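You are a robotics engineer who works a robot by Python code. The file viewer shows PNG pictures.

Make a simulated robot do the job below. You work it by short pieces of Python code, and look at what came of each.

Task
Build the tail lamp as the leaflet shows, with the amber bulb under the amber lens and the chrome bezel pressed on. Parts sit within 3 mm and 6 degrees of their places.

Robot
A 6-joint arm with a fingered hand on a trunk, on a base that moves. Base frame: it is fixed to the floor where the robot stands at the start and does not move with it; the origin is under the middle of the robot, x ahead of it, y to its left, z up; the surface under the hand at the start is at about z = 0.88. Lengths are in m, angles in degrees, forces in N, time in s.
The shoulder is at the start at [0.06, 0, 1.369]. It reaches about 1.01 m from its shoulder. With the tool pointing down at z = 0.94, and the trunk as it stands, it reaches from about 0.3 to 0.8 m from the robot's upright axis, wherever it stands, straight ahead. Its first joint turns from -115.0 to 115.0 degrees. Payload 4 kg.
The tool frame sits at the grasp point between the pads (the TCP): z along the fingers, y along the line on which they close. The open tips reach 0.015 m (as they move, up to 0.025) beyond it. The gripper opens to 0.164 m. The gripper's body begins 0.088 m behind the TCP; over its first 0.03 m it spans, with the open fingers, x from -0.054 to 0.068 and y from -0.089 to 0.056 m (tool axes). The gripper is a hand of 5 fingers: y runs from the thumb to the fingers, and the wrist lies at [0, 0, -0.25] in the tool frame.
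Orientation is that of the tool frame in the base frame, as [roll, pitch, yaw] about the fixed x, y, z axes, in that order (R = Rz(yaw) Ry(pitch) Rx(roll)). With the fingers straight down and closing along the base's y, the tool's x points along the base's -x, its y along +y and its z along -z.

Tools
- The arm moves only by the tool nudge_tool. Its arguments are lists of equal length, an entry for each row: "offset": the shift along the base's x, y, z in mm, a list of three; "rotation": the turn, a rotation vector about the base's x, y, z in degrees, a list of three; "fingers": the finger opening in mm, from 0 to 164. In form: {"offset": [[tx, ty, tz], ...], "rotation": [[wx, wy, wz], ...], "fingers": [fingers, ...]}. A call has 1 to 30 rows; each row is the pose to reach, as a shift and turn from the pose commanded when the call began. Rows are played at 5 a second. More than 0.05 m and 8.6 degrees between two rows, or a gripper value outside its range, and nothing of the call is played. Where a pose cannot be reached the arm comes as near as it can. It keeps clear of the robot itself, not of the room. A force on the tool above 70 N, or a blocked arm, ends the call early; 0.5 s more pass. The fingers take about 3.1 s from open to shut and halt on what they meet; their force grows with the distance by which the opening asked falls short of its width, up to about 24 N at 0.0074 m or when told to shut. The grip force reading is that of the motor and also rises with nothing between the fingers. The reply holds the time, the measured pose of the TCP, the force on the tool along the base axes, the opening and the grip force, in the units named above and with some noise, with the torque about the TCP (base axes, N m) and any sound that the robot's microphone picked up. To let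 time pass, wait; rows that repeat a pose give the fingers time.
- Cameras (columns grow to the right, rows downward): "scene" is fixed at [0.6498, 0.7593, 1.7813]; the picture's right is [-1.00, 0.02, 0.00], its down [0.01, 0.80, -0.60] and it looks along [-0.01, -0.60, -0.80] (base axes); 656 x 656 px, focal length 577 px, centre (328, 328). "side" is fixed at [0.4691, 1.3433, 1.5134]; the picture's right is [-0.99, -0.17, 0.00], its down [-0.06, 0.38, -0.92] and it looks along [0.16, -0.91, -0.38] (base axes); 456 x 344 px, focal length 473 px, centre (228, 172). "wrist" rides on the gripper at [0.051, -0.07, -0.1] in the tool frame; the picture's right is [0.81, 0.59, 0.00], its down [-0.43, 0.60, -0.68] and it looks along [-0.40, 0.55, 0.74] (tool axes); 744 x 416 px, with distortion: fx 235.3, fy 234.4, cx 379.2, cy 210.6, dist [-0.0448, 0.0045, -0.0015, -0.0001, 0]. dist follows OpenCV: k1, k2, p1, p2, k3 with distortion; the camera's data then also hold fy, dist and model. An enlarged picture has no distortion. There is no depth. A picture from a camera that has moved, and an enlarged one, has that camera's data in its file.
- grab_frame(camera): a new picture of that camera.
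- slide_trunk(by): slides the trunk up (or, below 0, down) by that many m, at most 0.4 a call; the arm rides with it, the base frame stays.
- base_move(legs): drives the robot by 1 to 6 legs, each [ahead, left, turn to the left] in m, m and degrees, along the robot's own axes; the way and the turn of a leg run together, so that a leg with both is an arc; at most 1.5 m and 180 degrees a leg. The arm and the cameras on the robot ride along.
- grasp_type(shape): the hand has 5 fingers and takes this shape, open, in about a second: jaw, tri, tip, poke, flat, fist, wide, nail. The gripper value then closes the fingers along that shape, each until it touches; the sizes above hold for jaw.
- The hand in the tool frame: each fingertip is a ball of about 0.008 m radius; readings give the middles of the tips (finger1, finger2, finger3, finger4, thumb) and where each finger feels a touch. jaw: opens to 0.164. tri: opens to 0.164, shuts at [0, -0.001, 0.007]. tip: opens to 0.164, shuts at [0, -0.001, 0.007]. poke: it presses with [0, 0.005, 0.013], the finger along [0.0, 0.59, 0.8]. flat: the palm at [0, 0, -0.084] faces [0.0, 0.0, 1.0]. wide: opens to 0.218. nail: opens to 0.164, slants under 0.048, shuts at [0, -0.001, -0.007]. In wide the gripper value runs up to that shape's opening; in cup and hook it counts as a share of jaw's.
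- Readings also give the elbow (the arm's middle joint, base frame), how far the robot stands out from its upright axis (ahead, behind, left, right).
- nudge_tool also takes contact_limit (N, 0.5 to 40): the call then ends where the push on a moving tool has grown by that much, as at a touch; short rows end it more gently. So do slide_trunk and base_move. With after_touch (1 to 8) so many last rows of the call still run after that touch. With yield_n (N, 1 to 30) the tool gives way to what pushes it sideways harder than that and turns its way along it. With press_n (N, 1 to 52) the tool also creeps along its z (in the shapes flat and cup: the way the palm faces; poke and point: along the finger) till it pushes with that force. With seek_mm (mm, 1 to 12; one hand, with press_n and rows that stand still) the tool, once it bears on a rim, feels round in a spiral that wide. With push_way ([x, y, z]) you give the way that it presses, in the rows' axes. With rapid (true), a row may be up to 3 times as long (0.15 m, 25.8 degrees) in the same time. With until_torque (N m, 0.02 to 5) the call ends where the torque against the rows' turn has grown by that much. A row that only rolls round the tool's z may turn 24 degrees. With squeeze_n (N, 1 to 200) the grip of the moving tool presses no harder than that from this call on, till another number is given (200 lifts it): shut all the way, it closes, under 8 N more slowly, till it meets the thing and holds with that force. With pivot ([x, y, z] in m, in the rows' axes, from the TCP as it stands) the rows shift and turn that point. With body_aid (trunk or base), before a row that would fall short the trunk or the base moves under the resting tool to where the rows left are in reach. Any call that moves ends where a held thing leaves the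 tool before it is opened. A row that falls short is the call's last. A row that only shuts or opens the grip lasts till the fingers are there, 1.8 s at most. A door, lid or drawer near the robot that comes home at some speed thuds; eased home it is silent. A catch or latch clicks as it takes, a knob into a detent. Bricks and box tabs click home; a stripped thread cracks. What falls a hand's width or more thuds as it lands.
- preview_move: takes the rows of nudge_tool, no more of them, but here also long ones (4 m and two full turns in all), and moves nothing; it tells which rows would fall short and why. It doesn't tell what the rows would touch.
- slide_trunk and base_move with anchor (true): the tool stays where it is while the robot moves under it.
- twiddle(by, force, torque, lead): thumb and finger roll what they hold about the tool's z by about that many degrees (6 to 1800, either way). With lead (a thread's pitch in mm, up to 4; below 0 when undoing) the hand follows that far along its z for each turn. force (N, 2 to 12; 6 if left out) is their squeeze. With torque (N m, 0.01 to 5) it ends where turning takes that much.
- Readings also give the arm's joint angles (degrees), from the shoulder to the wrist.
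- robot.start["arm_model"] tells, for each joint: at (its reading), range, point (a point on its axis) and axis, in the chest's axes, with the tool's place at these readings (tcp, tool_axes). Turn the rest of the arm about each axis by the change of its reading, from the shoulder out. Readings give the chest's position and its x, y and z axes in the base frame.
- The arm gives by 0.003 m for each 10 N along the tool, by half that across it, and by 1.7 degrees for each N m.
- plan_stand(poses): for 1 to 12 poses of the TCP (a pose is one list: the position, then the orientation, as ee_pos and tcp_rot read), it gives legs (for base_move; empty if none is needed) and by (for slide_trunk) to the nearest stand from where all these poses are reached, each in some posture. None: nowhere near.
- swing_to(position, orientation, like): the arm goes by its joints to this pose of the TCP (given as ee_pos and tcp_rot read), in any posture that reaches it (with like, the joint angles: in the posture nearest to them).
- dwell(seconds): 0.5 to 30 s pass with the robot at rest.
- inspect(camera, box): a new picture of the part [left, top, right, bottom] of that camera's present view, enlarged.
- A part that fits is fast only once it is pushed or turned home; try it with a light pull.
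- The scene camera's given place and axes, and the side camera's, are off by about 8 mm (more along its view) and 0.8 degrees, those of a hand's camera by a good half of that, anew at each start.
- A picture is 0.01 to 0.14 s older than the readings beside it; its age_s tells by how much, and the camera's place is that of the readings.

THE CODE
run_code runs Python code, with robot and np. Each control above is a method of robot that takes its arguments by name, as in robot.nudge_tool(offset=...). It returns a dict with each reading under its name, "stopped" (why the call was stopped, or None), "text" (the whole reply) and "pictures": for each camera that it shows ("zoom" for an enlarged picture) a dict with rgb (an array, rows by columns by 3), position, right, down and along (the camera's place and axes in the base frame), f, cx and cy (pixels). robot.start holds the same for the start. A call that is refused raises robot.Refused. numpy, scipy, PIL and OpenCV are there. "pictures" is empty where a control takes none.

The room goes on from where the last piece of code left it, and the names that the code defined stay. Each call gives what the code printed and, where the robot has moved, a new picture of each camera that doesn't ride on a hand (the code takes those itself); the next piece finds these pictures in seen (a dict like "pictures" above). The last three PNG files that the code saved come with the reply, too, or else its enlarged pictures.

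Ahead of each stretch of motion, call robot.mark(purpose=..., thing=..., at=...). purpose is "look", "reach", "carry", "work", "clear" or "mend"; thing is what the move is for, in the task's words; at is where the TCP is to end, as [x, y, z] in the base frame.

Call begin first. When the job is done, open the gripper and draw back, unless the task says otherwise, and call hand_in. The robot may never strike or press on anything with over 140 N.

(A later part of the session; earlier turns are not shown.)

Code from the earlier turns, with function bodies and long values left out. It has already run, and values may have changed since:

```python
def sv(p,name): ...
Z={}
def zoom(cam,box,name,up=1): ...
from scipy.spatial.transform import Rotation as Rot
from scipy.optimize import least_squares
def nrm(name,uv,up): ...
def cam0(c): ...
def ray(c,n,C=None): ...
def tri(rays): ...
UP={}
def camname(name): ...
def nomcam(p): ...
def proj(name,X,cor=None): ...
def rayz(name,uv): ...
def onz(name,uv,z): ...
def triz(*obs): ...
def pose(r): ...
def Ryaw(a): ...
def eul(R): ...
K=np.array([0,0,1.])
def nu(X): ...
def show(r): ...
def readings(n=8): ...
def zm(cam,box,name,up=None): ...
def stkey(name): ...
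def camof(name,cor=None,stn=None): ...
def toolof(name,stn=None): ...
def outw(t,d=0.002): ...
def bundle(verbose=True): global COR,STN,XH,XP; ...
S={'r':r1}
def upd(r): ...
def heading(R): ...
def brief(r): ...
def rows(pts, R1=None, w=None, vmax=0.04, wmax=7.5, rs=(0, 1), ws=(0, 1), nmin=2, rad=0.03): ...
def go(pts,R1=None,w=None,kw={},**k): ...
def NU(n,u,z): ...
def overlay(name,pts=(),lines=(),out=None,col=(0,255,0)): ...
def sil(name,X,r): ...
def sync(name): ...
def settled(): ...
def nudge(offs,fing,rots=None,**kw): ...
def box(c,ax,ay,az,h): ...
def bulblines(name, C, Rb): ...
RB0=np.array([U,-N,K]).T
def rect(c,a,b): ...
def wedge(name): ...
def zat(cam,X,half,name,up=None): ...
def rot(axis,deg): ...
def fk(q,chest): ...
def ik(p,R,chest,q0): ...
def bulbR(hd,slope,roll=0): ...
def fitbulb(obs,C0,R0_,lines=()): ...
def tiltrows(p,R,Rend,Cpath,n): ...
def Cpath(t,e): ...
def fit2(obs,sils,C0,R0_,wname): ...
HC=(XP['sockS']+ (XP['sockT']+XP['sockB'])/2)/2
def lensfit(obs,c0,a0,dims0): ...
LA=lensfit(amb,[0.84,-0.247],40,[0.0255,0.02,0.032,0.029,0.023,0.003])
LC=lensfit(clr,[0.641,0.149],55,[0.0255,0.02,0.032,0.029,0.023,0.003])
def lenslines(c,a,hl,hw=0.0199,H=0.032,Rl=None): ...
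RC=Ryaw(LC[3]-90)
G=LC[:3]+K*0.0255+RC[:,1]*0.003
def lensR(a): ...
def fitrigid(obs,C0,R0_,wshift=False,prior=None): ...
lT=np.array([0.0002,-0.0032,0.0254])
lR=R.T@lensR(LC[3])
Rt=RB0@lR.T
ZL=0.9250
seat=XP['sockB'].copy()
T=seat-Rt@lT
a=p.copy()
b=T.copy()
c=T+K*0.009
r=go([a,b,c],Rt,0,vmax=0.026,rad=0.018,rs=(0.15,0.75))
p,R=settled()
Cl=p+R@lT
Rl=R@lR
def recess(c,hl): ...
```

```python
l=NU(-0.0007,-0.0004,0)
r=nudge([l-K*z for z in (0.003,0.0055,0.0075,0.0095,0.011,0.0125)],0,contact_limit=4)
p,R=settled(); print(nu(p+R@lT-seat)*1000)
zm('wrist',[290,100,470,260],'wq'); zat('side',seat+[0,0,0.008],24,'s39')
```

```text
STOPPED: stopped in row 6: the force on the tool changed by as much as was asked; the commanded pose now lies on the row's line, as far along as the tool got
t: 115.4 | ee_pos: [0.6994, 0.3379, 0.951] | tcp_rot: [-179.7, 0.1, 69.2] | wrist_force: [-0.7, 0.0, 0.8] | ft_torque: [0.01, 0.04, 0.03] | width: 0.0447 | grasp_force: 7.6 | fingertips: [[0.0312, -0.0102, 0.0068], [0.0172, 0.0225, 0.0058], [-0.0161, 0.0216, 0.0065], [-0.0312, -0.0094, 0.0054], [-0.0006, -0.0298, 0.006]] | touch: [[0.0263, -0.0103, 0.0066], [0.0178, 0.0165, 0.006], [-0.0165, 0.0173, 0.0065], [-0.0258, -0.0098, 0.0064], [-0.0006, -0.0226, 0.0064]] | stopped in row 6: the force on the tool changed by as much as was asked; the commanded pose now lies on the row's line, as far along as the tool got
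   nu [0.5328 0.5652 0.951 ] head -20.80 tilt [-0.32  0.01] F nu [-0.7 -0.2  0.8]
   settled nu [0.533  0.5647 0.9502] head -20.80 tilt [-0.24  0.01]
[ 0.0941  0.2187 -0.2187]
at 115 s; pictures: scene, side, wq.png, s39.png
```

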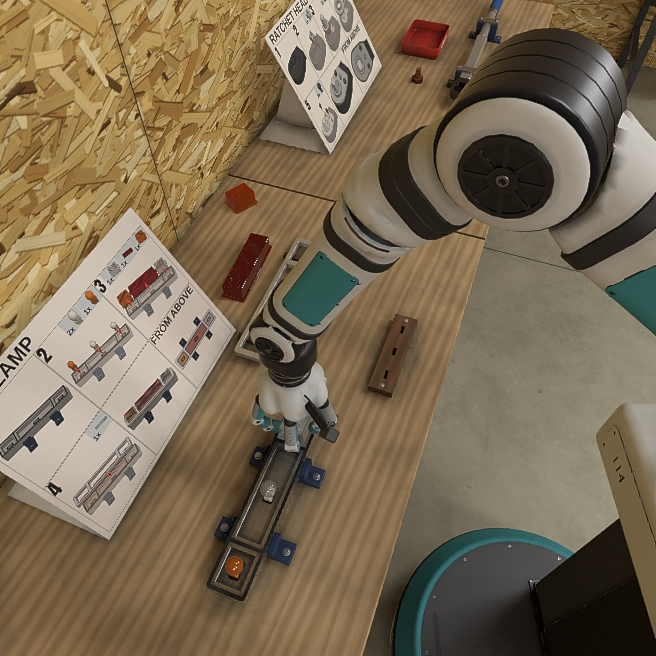

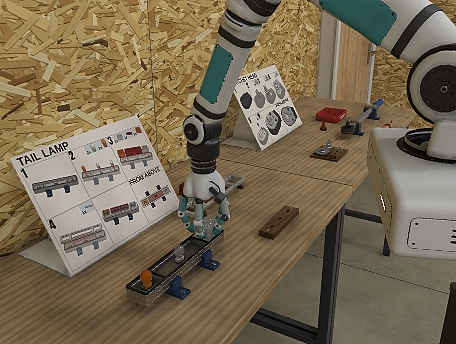

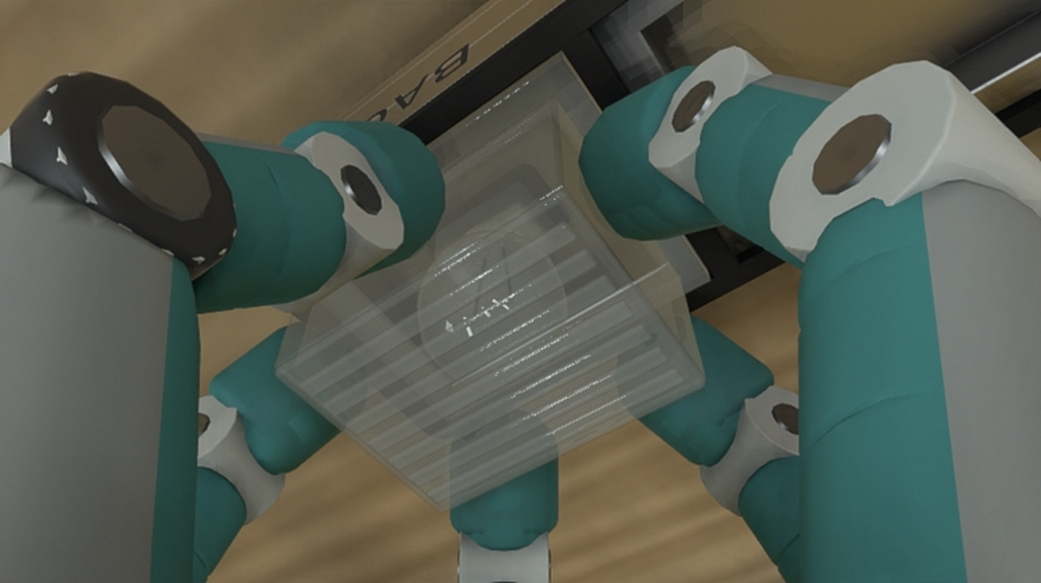

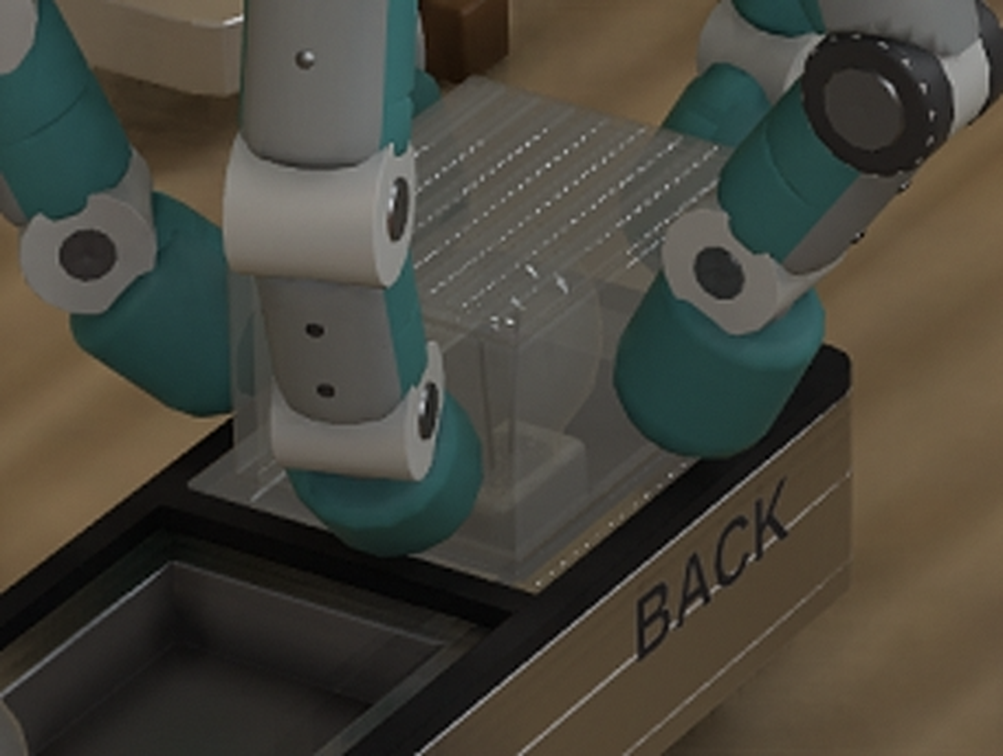

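```python
robot.mark(purpose='work',thing='clear lens',at=T.tolist())
r=nudge([-K*0.002,-K*0.004],0,contact_limit=9)
robot.mark(purpose='clear',thing='clear lens',at=(T+K*0.06).tolist())
r=nudge([[0,0,0]],66)
p,R=settled(); S['p'],S['R']=p,R
for z in (0.2,0.25,0.3): print(z,'ctr',onz('scene0',(547,440),z)[:2],'rim',onz('scene0',(441,420),z)[:2],'col',onz('scene0',(575,470),z)[:2],onz('scene0',(553,378),z)[:2])
print('chest corner',triz(('scene0',(627,80)),('side0',(414,74))))
```

```text
STOPPED: stopped in row 2: the force on the tool changed by as much as was asked; the commanded pose now lies on the row's line, as far along as the tool got
t: 116.7 | ee_pos: [0.6996, 0.3383, 0.9507] | tcp_rot: [-179.7, 0.1, 69.2] | wrist_force: [-0.2, 0.5, 2.0] | ft_torque: [0.04, 0.02, 0.0] | width: 0.0451 | grasp_force: 7.0 | fingertips: [[0.0314, -0.0099, 0.0062], [0.0172, 0.0225, 0.0058], [-0.0156, 0.0236, 0.0064], [-0.0312, -0.0094, 0.0054], [-0.0006, -0.0298, 0.006]] | touch: [[0.0261, -0.0105, 0.0072], [0.0172, 0.0172, 0.0053], [-0.0155, 0.0167, 0.0058], [-0.0266, -0.0102, 0.0051], [0.0003, -0.0238, 0.0059]] | stopped in row 2: the force on the tool changed by as much as was asked; the commanded pose now lies on the row's line, as far along as the tool got
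   nu [0.5329 0.5656 0.9507] head -20.80 tilt [-0.32  0.01] F nu [-0.4  0.4  2. ]
t: 118.1 | ee_pos: [0.6992, 0.3382, 0.9502] | tcp_rot: [-179.7, 0.1, 69.2] | wrist_force: [-0.7, -0.1, 0.9] | mean force: [0.25, 0.06, 0.86] | ft_torque: [-0.04, 0.01, 0.02] | width: 0.067 | grasp_force: 0.0 | fingertips: [[0.0402, -0.013, 0.0063], [0.0239, 0.0334, 0.0057], [-0.0236, 0.0327, 0.007], [-0.0407, -0.0118, 0.0062], [-0.0002, -0.041, 0.0054]]
   nu [0.5325 0.5654 0.9502] head -20.80 tilt [-0.32  0.01] F nu [-0.6 -0.3  0.9]
   settled nu [0.5328 0.564  0.9494] head -20.88 tilt [-0.24  0.07]
0.2 ctr [0.001  0.0326] rim [ 0.3058 -0.0358] col [-0.0576  0.1259] [-0.0669 -0.1793]
0.25 ctr [0.0215 0.0555] rim [ 0.3166 -0.0107] col [-0.0352  0.1459] [-0.0442 -0.1496]
0.3 ctr [0.0421 0.0784] rim [0.3275 0.0144] col [-0.0128  0.1659] [-0.0215 -0.12  ]
chest corner (array([ 0.1649, -0.1075,  1.2534]), [np.float64(4.01), np.float64(4.01)])
at 118 s; pictures: scene, side
```

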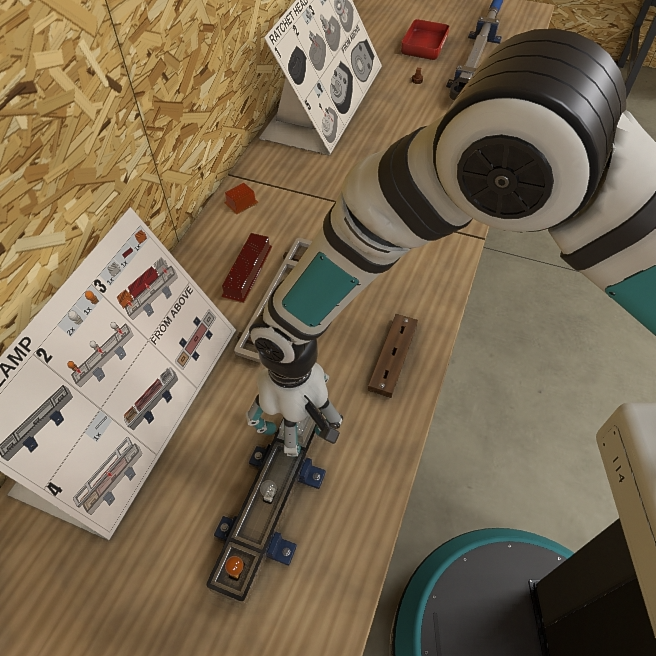

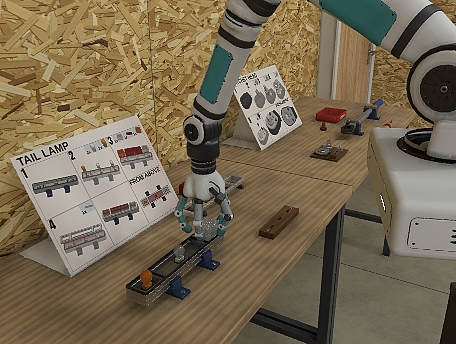

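```python
RA0=Ryaw(LA[3]-90); RA=rot(np.cross(-K,RA0[:,1]),6)@RA0; print(nu(RA[:,2]))
GA=LA[:3]+K*0.020+RA0[:,1]*0.003-RA[:,2]*0.0063
robot.mark(purpose='reach',thing='amber lens',at=GA.tolist())
a=p.copy(); a[2]=1.0; b=a+NU(0,-0.09,0.0)
r=go([a,b],Ryaw(-35),66,vmax=0.04,rad=0.025,rs=(0.3,1))
r=robot.base_move(legs=[[0.120,-0.284,0]]); brief(r); upd(r); print(r['robot x, y, heading'],r['joint angles'])
p,R=settled(); S['p'],S['R']=p,R
c=GA-RA[:,2]*0.040; b=GA-RA[:,2]*0.075
rw=rows([b,c],RA,64,vmax=0.035,rad=0.03,rs=(0,0.8)); print(robot.preview_move(**rw)['text'])
d=GA-p; print(robot.preview_move(offset=[(d*1000).tolist()],rotation=[rw['rotation'][-1]],fingers=[64])['text'])
```

```text
[ 0.0911 -0.0513 -0.9945]
t: 119.5 | ee_pos: [0.6667, 0.2523, 1.0002] | tcp_rot: [179.9, 0.3, 55.1] | wrist_force: [-0.4, -0.1, -0.3] | ft_torque: [0.03, 0.02, 0.02] | width: 0.0668 | grasp_force: 0.1 | fingertips: [[0.0392, -0.0138, 0.007], [0.0239, 0.0334, 0.0057], [-0.0236, 0.0327, 0.007], [-0.0395, -0.0129, 0.0061], [-0.0002, -0.041, 0.0054]]
   nu [0.5328 0.4735 1.0002] head -34.90 tilt [-0.09 -0.3 ] F nu [-0.3 -0.2 -0.3]
   rows 5 err mm [-0.2 -0.5  0.2]
t: 125.7 | ee_pos: [0.7485, 0.0589, 1.0005] | tcp_rot: [179.8, 0.3, 55.2] | wrist_force: [0.2, -0.6, -0.2] | ft_torque: [0.01, 0.01, 0.02] | width: 0.0668 | grasp_force: 0.0 | fingertips: [[0.0392, -0.0138, 0.007], [0.0239, 0.0334, 0.0057], [-0.0236, 0.0327, 0.007], [-0.0395, -0.0129, 0.0061], [-0.0002, -0.041, 0.0054]] | stops so far: 1 | stopped in leg 1: the robot was blocked (the scanner: something stands in the base's way); the commanded pose is now the measured one
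   nu [0.6782 0.322  1.0005] head -34.80 tilt [-0.01 -0.36] F nu [ 0.4 -0.5 -0.2]
[0.2672, 0.3913, -0.1] [38.3, 48.0, 0.0, 100.4, -0.5, 31.3, -3.3]
   settled nu [0.6783 0.3207 0.9999] head -34.78 tilt [-0.06 -0.21]
would fall short: row 10, 11, 12, 13 (row 10: the arm is stretched; short by 0.016 m and 0.0 degrees; no clear posture reaches the last pose from here; it does with the base 0.071 m ahead and -0.071 to the left and the trunk moved by -0.15; it does with the tool turned by [-23.0, -19.0, 0.0] degrees about the base axes; with body_aid the robot looks for a place from which the rows are in reach)
fingertips at the last pose, as now bent (base frame): [[0.862, -0.21, 0.936], [0.879, -0.255, 0.942], [0.842, -0.285, 0.941], [0.801, -0.26, 0.937], [0.814, -0.214, 0.934]]
would fall short: row 1 (row 1: the arm is stretched; short by 0.069 m and 3.0 degrees; no clear posture reaches the last pose from here; it does with the base 0.071 m ahead and -0.071 to the left and the trunk moved by -0.15; with body_aid the robot looks for a place from which the rows are in reach)
fingertips at the last pose, as now bent (base frame): [[0.864, -0.213, 0.896], [0.882, -0.258, 0.902], [0.845, -0.289, 0.901], [0.804, -0.263, 0.898], [0.816, -0.217, 0.895]]
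at 126 s; pictures: scene, side
```

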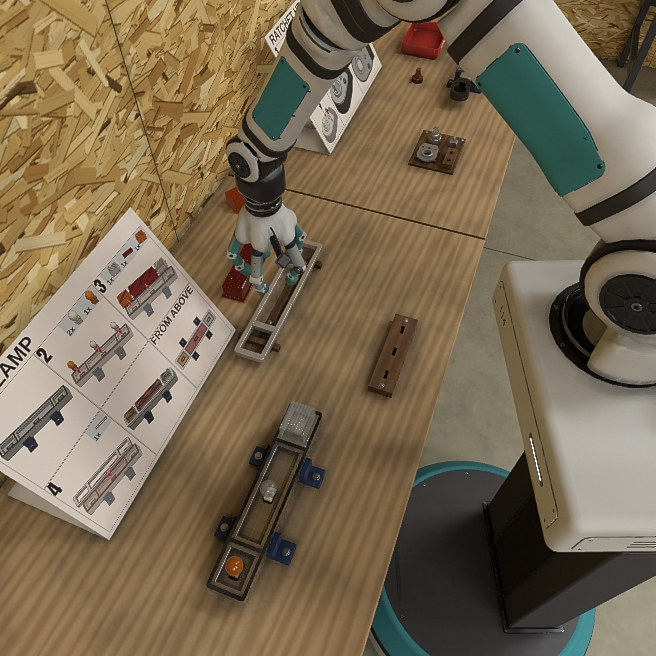

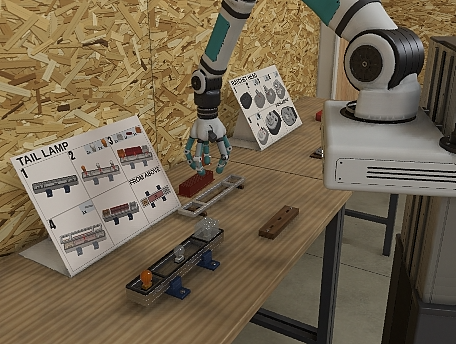

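```python
zm('side',[200,170,456,344],'s_under'); zm('scene',[330,400,590,656],'c_under')
ps=[list(GA)+eul(RA),list(GA-RA[:,2]*0.08)+eul(RA)]
print(robot.plan_stand(poses=ps)['text'])
print(S['r']['stands out'],S['r']['chest position'],S['r']['trunk travel left (down, up)'])
```

```text
legs: None
by: None
[0.558, 0.333, 0.308, 0.409] [0.2711, 0.3916, 1.3678] [-0.897, 0.093]
at 126 s; pictures: scene, side, s_under.png, c_under.png
```

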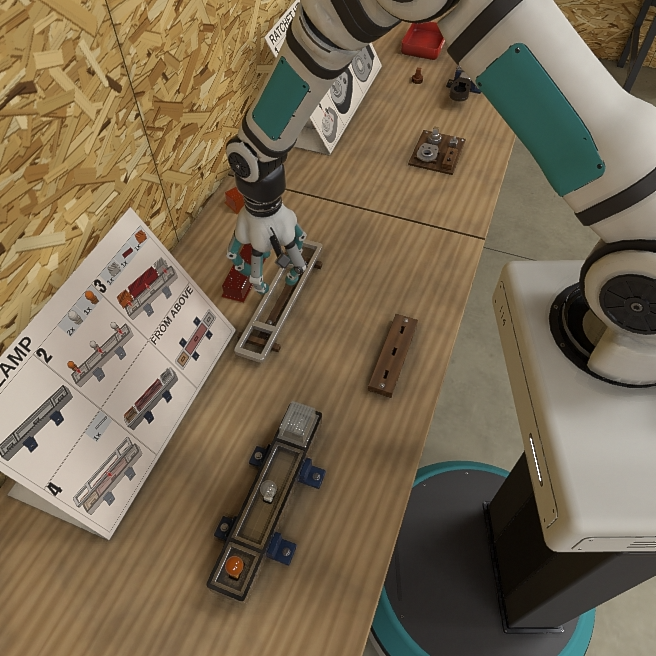

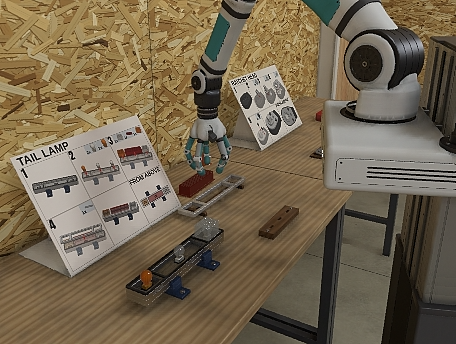

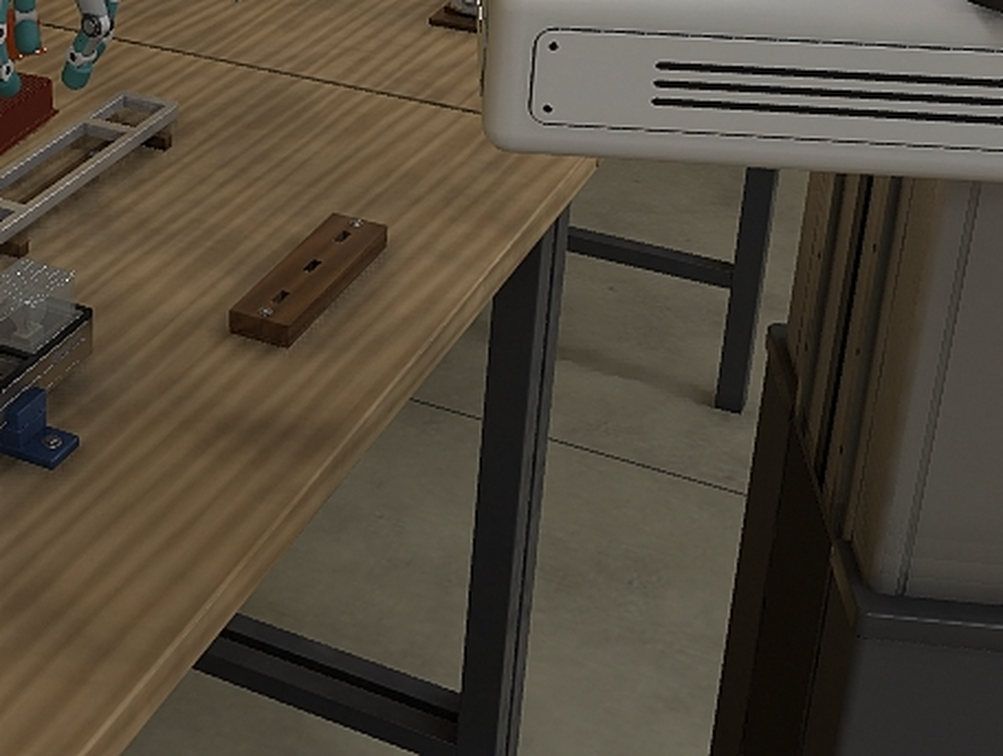

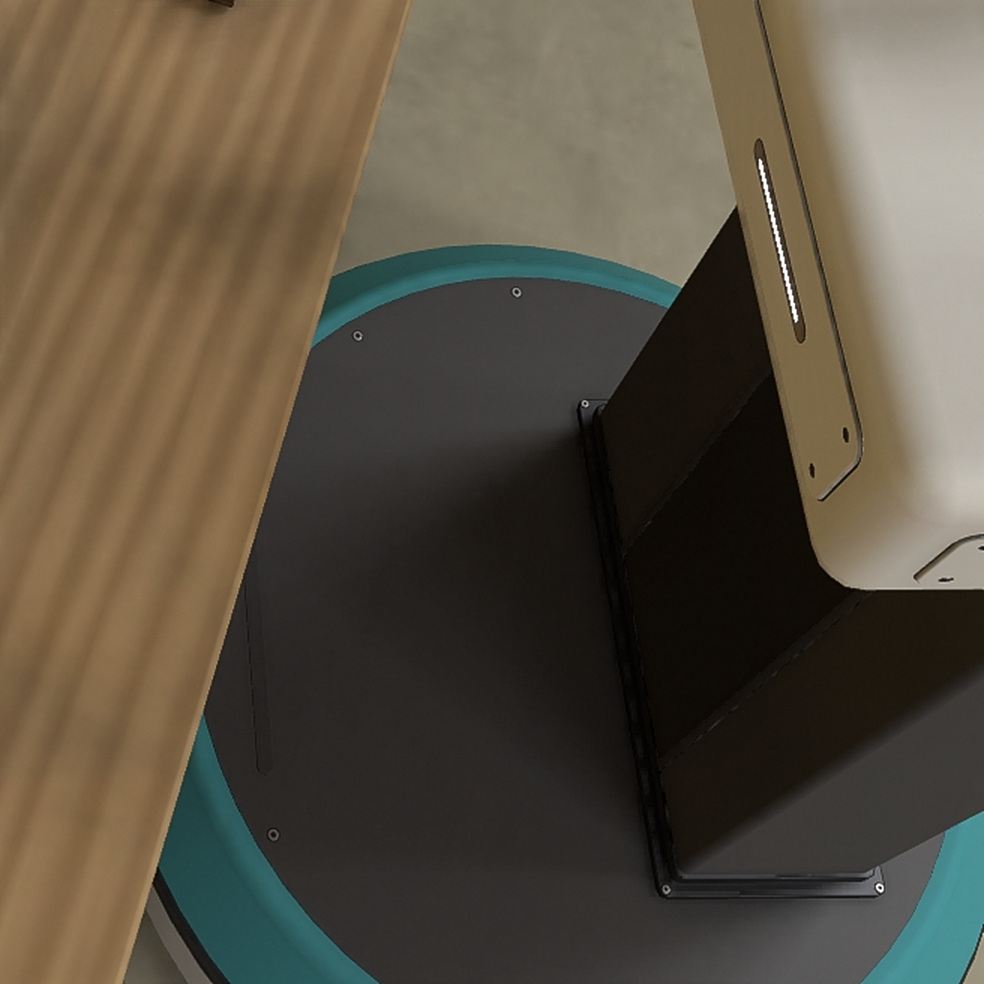

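```python
RA=rot(np.cross(-K,RA0[:,1]),12)@RA0
GA=LA[:3]+K*0.0215+RA0[:,1]*0.003-RA[:,2]*0.0063
robot.mark(purpose='reach',thing='amber lens',at=GA.tolist())
dd=NU(-0.008,-0.132,0)
r=robot.base_move(legs=[[dd[0],dd[1],0]]); brief(r); upd(r); print(r['robot x, y, heading'],r['joint angles'],r['chest position'])
p,R=settled(); S['p'],S['R']=p,R
c=GA-RA[:,2]*0.040; b=GA-RA[:,2]*0.075
rw=rows([b,c],RA,64,vmax=0.035,rad=0.03,rs=(0,0.8)); print(robot.preview_move(**rw)['text'])
d=GA-p; print(robot.preview_move(offset=[(d*1000).tolist()],rotation=[rw['rotation'][-1]],fingers=[64])['text'])
print(ik(GA,RA,np.array(r['chest position']),[40,80,0,40,0,50,0]))
```

```text
t: 127.6 | ee_pos: [0.6914, -0.0617, 1.0005] | tcp_rot: [179.8, 0.3, 55.2] | wrist_force: [0.7, -0.7, 0.4] | ft_torque: [0.0, -0.01, 0.01] | width: 0.0668 | grasp_force: 0.1 | fingertips: [[0.0392, -0.0138, 0.007], [0.0239, 0.0334, 0.0057], [-0.0236, 0.0327, 0.007], [-0.0395, -0.0129, 0.0061], [-0.0002, -0.041, 0.0054]] | stops so far: 1
   nu [0.6679 0.189  1.0005] head -34.80 tilt [-0.01 -0.36] F nu [ 0.9 -0.4  0.4]
[0.2132, 0.2738, -0.0] [38.3, 48.0, 0.0, 100.5, -0.5, 31.3, -3.3] [0.2147, 0.2714, 1.3674]
   settled nu [0.6694 0.1879 0.9988] head -34.73 tilt [-0.04 -0.29]
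every row is in reach
fingertips at the last pose, as now bent (base frame): [[0.859, -0.206, 0.937], [0.877, -0.25, 0.947], [0.84, -0.281, 0.946], [0.799, -0.256, 0.938], [0.812, -0.21, 0.932]]
every row is in reach
fingertips at the last pose, as now bent (base frame): [[0.865, -0.213, 0.898], [0.882, -0.257, 0.908], [0.845, -0.288, 0.907], [0.805, -0.263, 0.899], [0.817, -0.217, 0.893]]
(array([41.8756, 90.5746,  0.    , 30.5248, -2.4315, 47.0892,  9.8955]), np.float64(2.5265470830053447e-26))
at 128 s; pictures: scene, side
```

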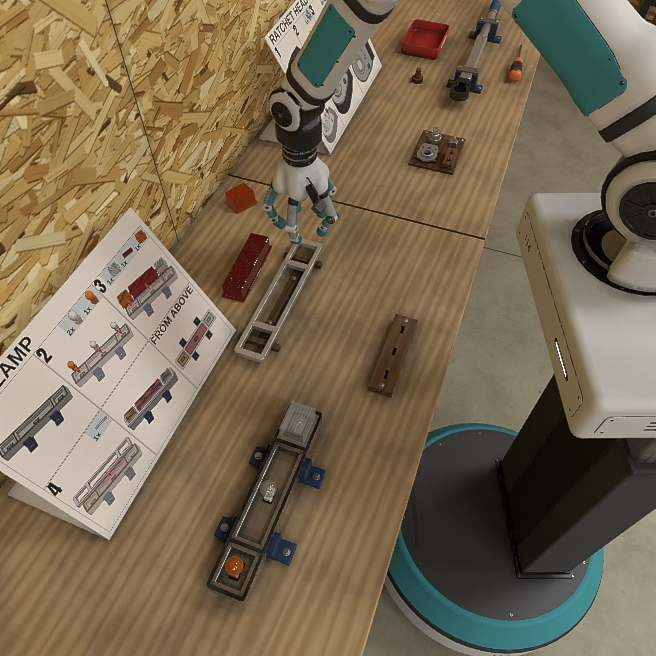

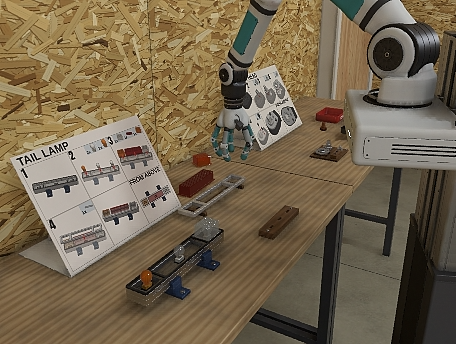

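```python
c=GA-RA[:,2]*0.038
r=go([GA-RA[:,2]*0.075,c],RA,64,vmax=0.035,rad=0.03,rs=(0,0.8))
p,R=settled()
zm('wrist',[280,90,480,270],'wr'); overlay('wr',[],lenslines(LA[:3],LA[3],0.026),out='wr_o')
zat('scene',LA[:3]+[0,0,0.06],75,'c40')
```

```text
t: 130.8 | ee_pos: [0.837, -0.2409, 0.9464] | tcp_rot: [168.0, 0.1, 39.5] | wrist_force: [0.1, -0.5, 0.2] | ft_torque: [0.01, 0.0, 0.03] | width: 0.0655 | grasp_force: 0.0 | fingertips: [[0.0383, -0.0129, 0.0076], [0.0229, 0.0327, 0.0053], [-0.0241, 0.0329, 0.0061], [-0.0374, -0.0118, 0.0062], [-0.0002, -0.0399, 0.0062]] | stops so far: 1
   nu [0.8679 0.0735 0.9464] head -50.48 tilt [ 7.5  -9.25] F nu [ 0.3 -0.4  0.2]
   rows 11 err mm [0.1 1.3 3.4]
   settled nu [0.8689 0.0728 0.9443] head -50.34 tilt [ 7.52 -9.2 ]
at 131 s; pictures: scene, side, wr.png, wr_o.png, c40.png
```

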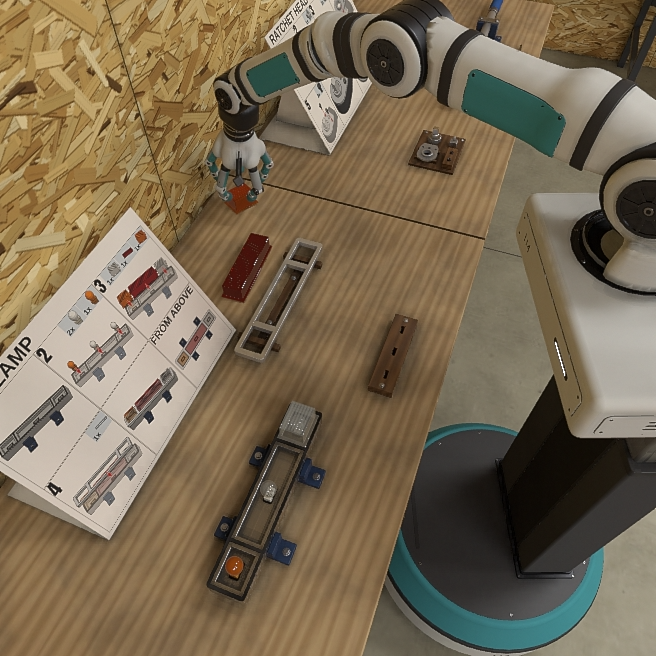

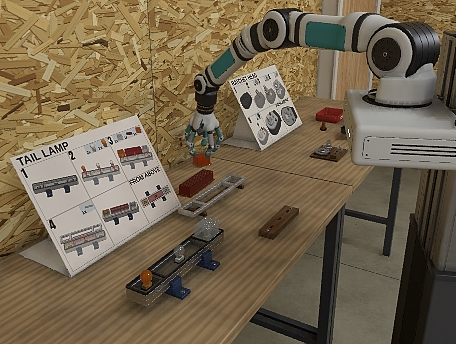

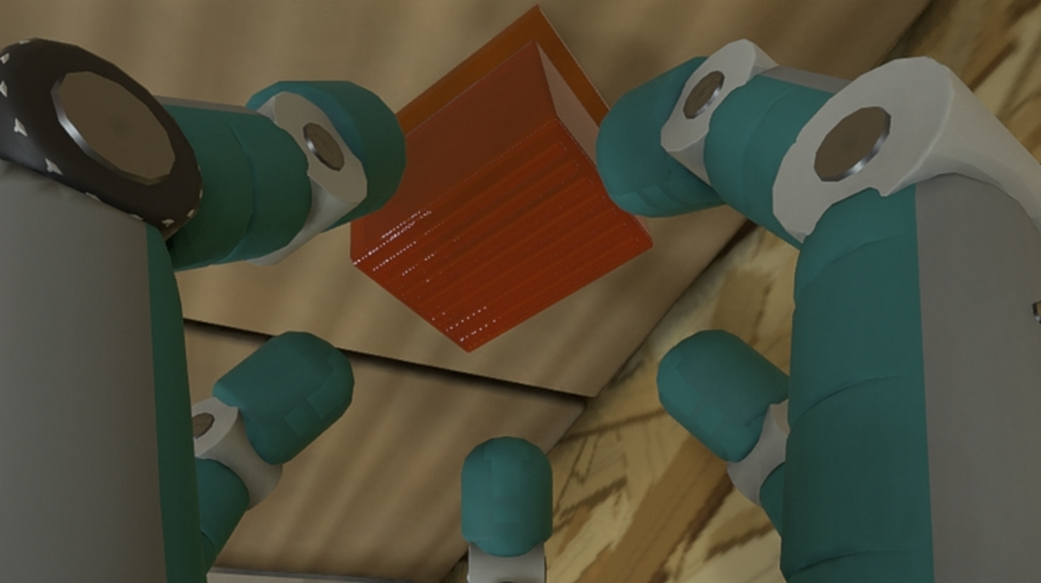

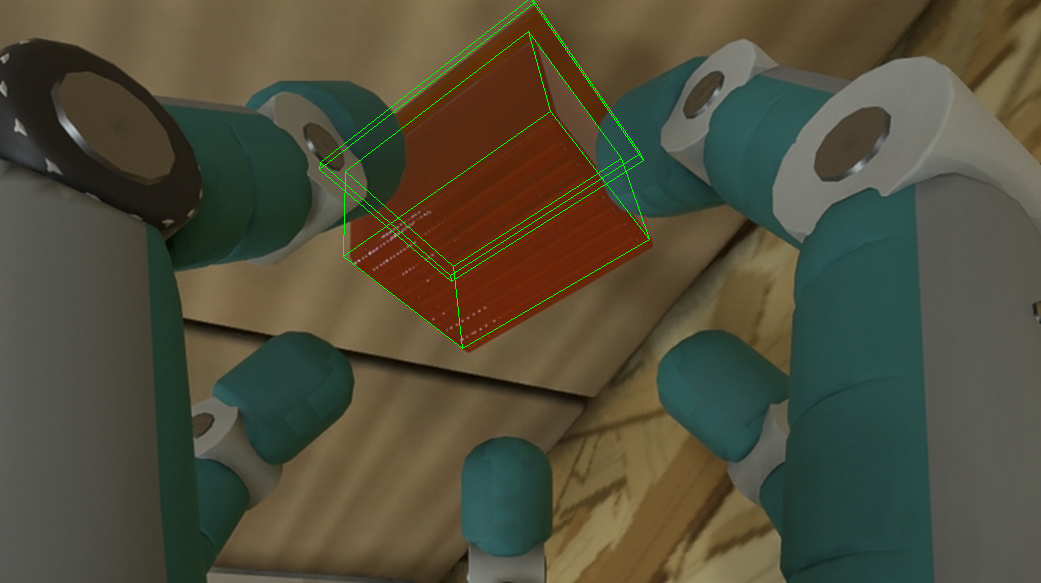

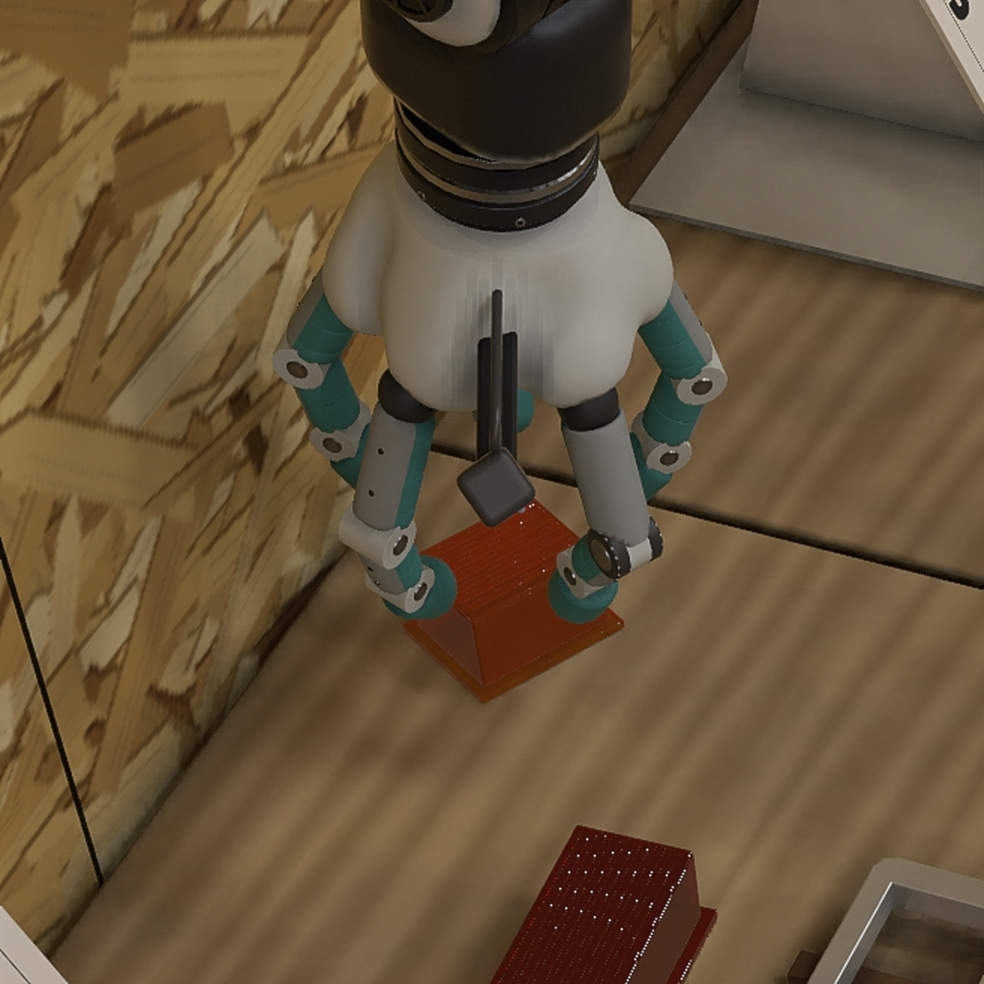

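```python
obs=[('wr',(556,117),(0.026,0.02,0.032)),('wr',(351,261),(-0.026,0.02,0.032)),('wr',(469,353),(-0.026,-0.02,0.032)),('wr',(654,243),(0.026,-0.02,0.032)),('wr',(538,7),(0.03,0.024,0.0027))]
Cl,Rl=fitrigid(obs,LA[:3],lensR(LA[3]),prior=(0.002,0.5)); print((Cl-LA[:3])*1000)
sh=(Cl-LA[:3]); 
S['p'],S['R']=p,R
r=go([GA+sh],RA,62,vmax=0.016,kw=dict(contact_limit=4))
p,R=settled()
if not r['stopped']:
    r=nudge([[0,0,0]]*4,0,squeeze_n=7)
p,R=settled()
zm('wrist',[280,110,480,290],'ws'); zat('side',LA[:3]+[0,0,0.02],26,'s41')
```

```text
res mm max 0.22 wrist shift [ 0. -0.  0.]
[ 1.2122 -0.982   0.2527]
t: 132.9 | ee_pos: [0.8418, -0.2476, 0.9067] | tcp_rot: [168.1, 0.1, 39.5] | wrist_force: [0.1, -0.3, -0.1] | ft_torque: [-0.04, 0.01, 0.01] | width: 0.0625 | grasp_force: 0.0 | fingertips: [[0.0374, -0.0115, 0.0063], [0.0229, 0.0317, 0.0077], [-0.0227, 0.0315, 0.0068], [-0.037, -0.0123, 0.0078], [0.0003, -0.0395, 0.0058]] | stops so far: 1
   nu [0.8747 0.069  0.9067] head -50.48 tilt [ 7.44 -9.18] F nu [ 0.2 -0.2 -0.1]
   rows 4 err mm [-1.3  1.6  0.6]
   settled nu [0.8749 0.0678 0.9063] head -50.46 tilt [ 7.48 -9.01]
t: 134.8 | ee_pos: [0.8418, -0.2475, 0.907] | tcp_rot: [168.1, 0.1, 39.5] | wrist_force: [-0.9, 0.0, 0.7] | mean force: [0.19, -0.1, 0.53] | ft_torque: [0.01, -0.01, 0.02] | width: 0.0455 | grasp_force: 6.6 | fingertips: [[0.0322, -0.0095, 0.0067], [0.0167, 0.0235, 0.0061], [-0.0163, 0.0231, 0.0062], [-0.0317, -0.0097, 0.0066], [0.0006, -0.0286, 0.0052]] | touch: [[0.0264, -0.01, 0.0078], [0.0159, 0.0175, 0.0051], [-0.0161, 0.0175, 0.005], [-0.0261, -0.0099, 0.0071], [-0.0004, -0.0227, 0.0066]] | stops so far: 1
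   nu [0.8747 0.0691 0.907 ] head -50.48 tilt [ 7.44 -9.18] F nu [-0.8 -0.3  0.7]
   settled nu [0.8749 0.0679 0.9066] head -50.47 tilt [ 7.5 -9. ]
at 135 s; pictures: scene, side, ws.png, s41.png
```

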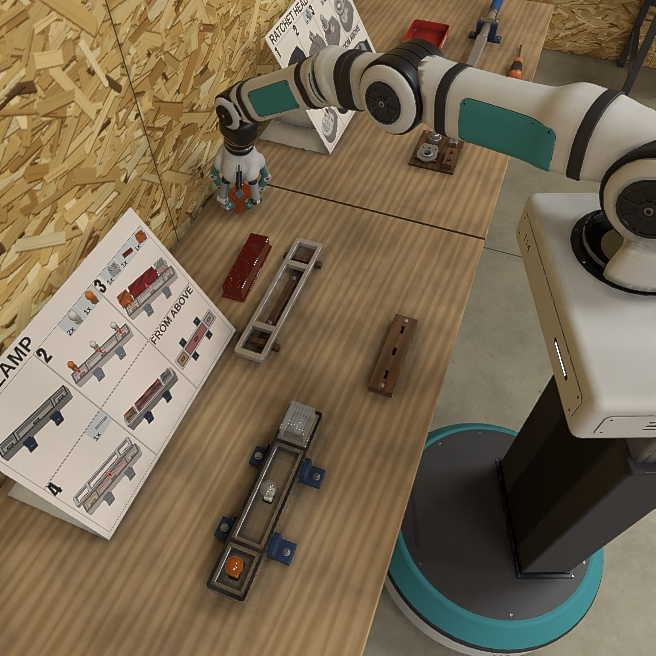

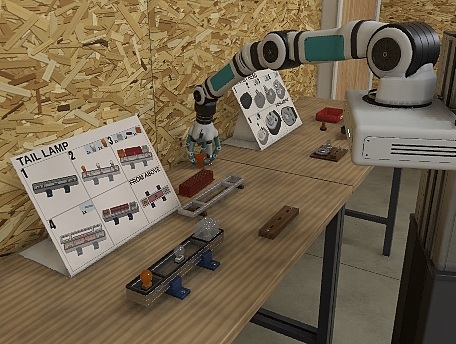

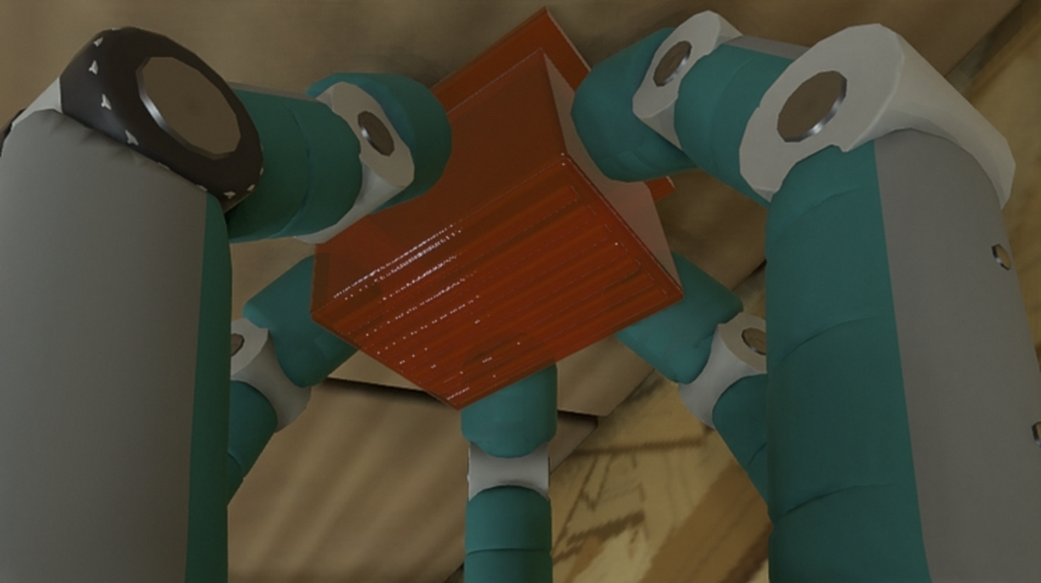

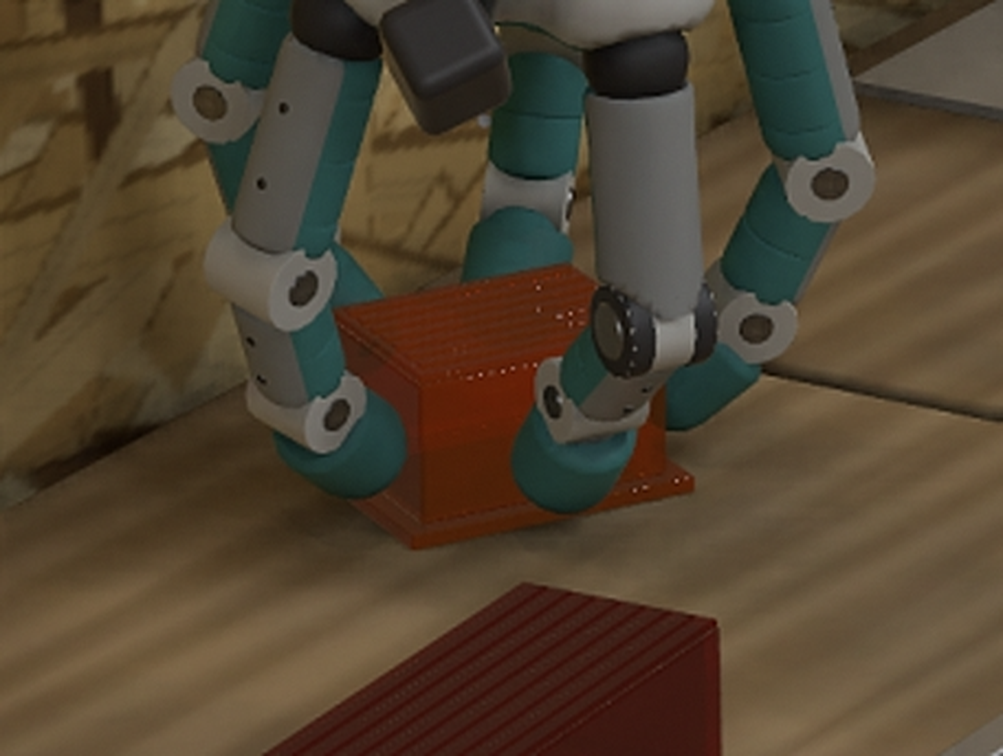

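```python
LP=lambda hl:[(hl,0.02,0.032),(-hl,0.02,0.032),(-hl,-0.02,0.032),(hl,-0.02,0.032),(hl+0.004,0.024,0.0027)]
obs=[('ws',uv,q) for uv,q in zip([(567,156),(310,317),(459,411),(684,296),(546,8)],LP(0.026))]
Cl,Rl=fitrigid(obs,LA[:3]+sh,lensR(LA[3]),prior=(0.003,1.0)); print((Cl-LA[:3])*1000,np.degrees(Rot.from_matrix(Rl@lensR(LA[3]).T).as_rotvec()))
lT=R.T@(Cl-p); lR=R.T@Rl; print(lT)
Rt=RB0@lR.T; seat=XP['sockT'].copy(); seat[2]=ZL; T=seat-Rt@lT
S['p'],S['R']=p,R
pts=[p+NU(-0.004,0,0.05),NU(0.66,0.25,1.01),NU(0.60,0.50,1.01),NU(nu(T)[0],nu(T)[1],1.005),T+K*0.009]
rw=rows(pts,Rt,0,vmax=0.042,rad=0.06,rs=(0.08,0.8)); print(len(rw['fingers']),robot.preview_move(**rw)['text'])
def jointpath(rw):
    q=S['r']['joint angles']; ch=np.array(S['r']['chest position'])
    for o,rv in zip(rw['offset'],rw['rotation']):
        P_=S['p']+np.array(o)/1000; q,c=ik(P_,Rot.from_rotvec(rv,degrees=True).as_matrix()@S['R'],ch,q); print(q.round(0),nu(P_).round(3))
jointpath(rw)
```

```text
res mm max 0.5 wrist shift [-0.  0.  0.]
[-0.1663 -0.4243  1.6559] [-1.061  -0.8692 -0.1036]
[ 0.0002 -0.007   0.0259]
25 every row is in reach
fingertips at the last pose, as now bent (base frame): [[0.785, 0.588, 0.952], [0.81, 0.562, 0.959], [0.798, 0.532, 0.959], [0.763, 0.528, 0.952], [0.756, 0.565, 0.949]]
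[42. 89.  0. 33. -2. 46. 10.] [0.874 0.068 0.913]
[42. 84.  0. 39. -2. 45. 10.] [0.872 0.069 0.934]
[42. 75.  0. 53. -3. 40. 11.] [0.853 0.084 0.957]
[40. 67.  0. 68. -3. 34. 11.] [0.823 0.109 0.969]
[39. 61.  0. 79. -3. 28. 11.] [0.792 0.136 0.976]
[38. 56.  0. 89. -4. 24. 11.] [0.761 0.162 0.984]
[36. 51.  0. 98. -4. 20. 11.] [0.731 0.189 0.992]
[ 34.  47.   0. 105.  -5.  17.  12.] [0.7   0.216 1.   ]
[ 32.  43.   0. 112.  -7.  14.  14.] [0.673 0.246 1.006]
[ 28.  40.   0. 117. -10.  12.  19.] [0.654 0.283 1.009]
[ 23.  39.   0. 120. -14.  11.  26.] [0.643 0.322 1.01 ]
[ 18.  38.   0. 121. -18.  10.  34.] [0.633 0.363 1.01 ]
[ 13.  38.   0. 122. -22.  10.  41.] [0.623 0.403 1.01 ]
[  7.  38.   0. 123. -25.  10.  47.] [0.614 0.443 1.01 ]
[  2.  38.   0. 122. -26.  11.  52.] [0.604 0.483 1.01 ]
[ -4.  39.   0. 121. -27.  12.  56.] [0.595 0.524 1.01 ]
[ -9.  39.   0. 120. -26.  13.  58.] [0.585 0.564 1.009]
[-14.  40.   0. 117. -24.  15.  60.] [0.576 0.604 1.008]
[-18.  42.   0. 114. -23.  17.  61.] [0.567 0.644 1.008]
[-23.  43.   0. 110. -21.  20.  63.] [0.558 0.685 1.007]
[-27.  46.   0. 106. -20.  23.  66.] [0.548 0.725 1.006]
[-30.  48.   0. 101. -19.  26.  68.] [0.539 0.765 1.004]
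[-33.  52.   0.  96. -19.  27.  70.] [0.532 0.794 0.988]
[-33.  55.   0.  95. -19.  26.  71.] [0.532 0.796 0.968]
[-33.  56.   0.  94. -20.  25.  71.] [0.532 0.796 0.961]
at 135 s; pictures: scene, side
```

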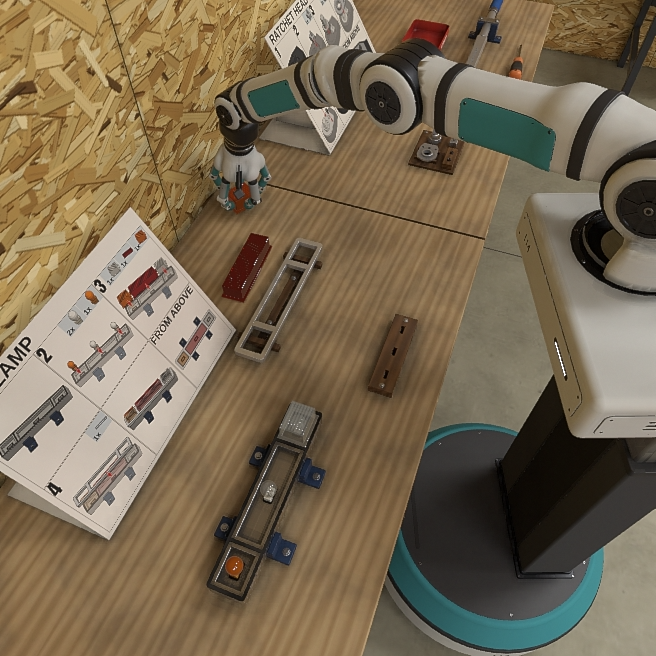

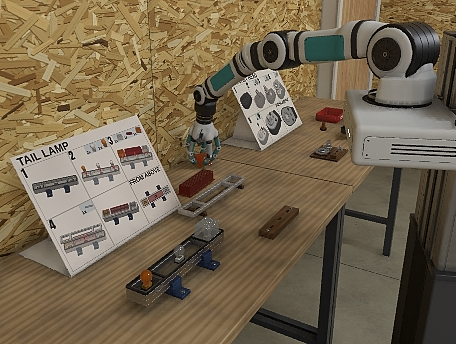

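```python
robot.mark(purpose='carry',thing='amber lens',at=T.tolist())
pts=[p+NU(-0.004,0,0.055),NU(0.66,0.25,1.01),NU(0.60,0.50,1.012),NU(nu(T)[0],nu(T)[1],1.012),T+K*0.011]
r=go(pts,Rt,0,vmax=0.04,rad=0.045,rs=(0.08,0.8))
p,R=settled()
zm('wrist',[280,110,480,290],'wt'); zat('side',seat+[0,0,0.015],36,'s42')
Cl=p+R@lT; Rl=R@lR; print(nu(Cl-seat)*1000)
for nm in ['wt','s42']: overlay(nm,[],lenslines(Cl,0,0.026,0.02,Rl=Rl)[6:8]+recess(seat,0.026)[:1],out=nm+'_o')
```

```text
t: 141.3 | ee_pos: [0.7807, 0.5552, 0.9624] | tcp_rot: [169.3, -0.2, 69.3] | wrist_force: [-0.7, 0.7, -0.4] | ft_torque: [0.02, -0.01, -0.03] | width: 0.0458 | grasp_force: 7.6 | fingertips: [[0.0315, -0.011, 0.0062], [0.017, 0.023, 0.0065], [-0.0168, 0.0222, 0.0074], [-0.0308, -0.011, 0.0064], [0.0006, -0.0286, 0.0052]] | touch: [[0.0252, -0.0112, 0.0059], [0.0172, 0.0174, 0.0056], [-0.0173, 0.0169, 0.0061], [-0.0263, -0.0108, 0.0071], [0.0002, -0.0235, 0.0075]] | stops so far: 1
   nu [0.5313 0.7972 0.9624] head -20.74 tilt [10.02 -3.58] F nu [-0.9  0.4 -0.4]
   rows 27 err mm [-0.3  1.  -0.3]
   settled nu [0.5333 0.7978 0.9622] head -20.62 tilt [10.08 -3.5 ]
[ 1.5085  1.5301 10.4797]
at 141 s; pictures: scene, side, s42.png, wt_o.png, s42_o.png
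```

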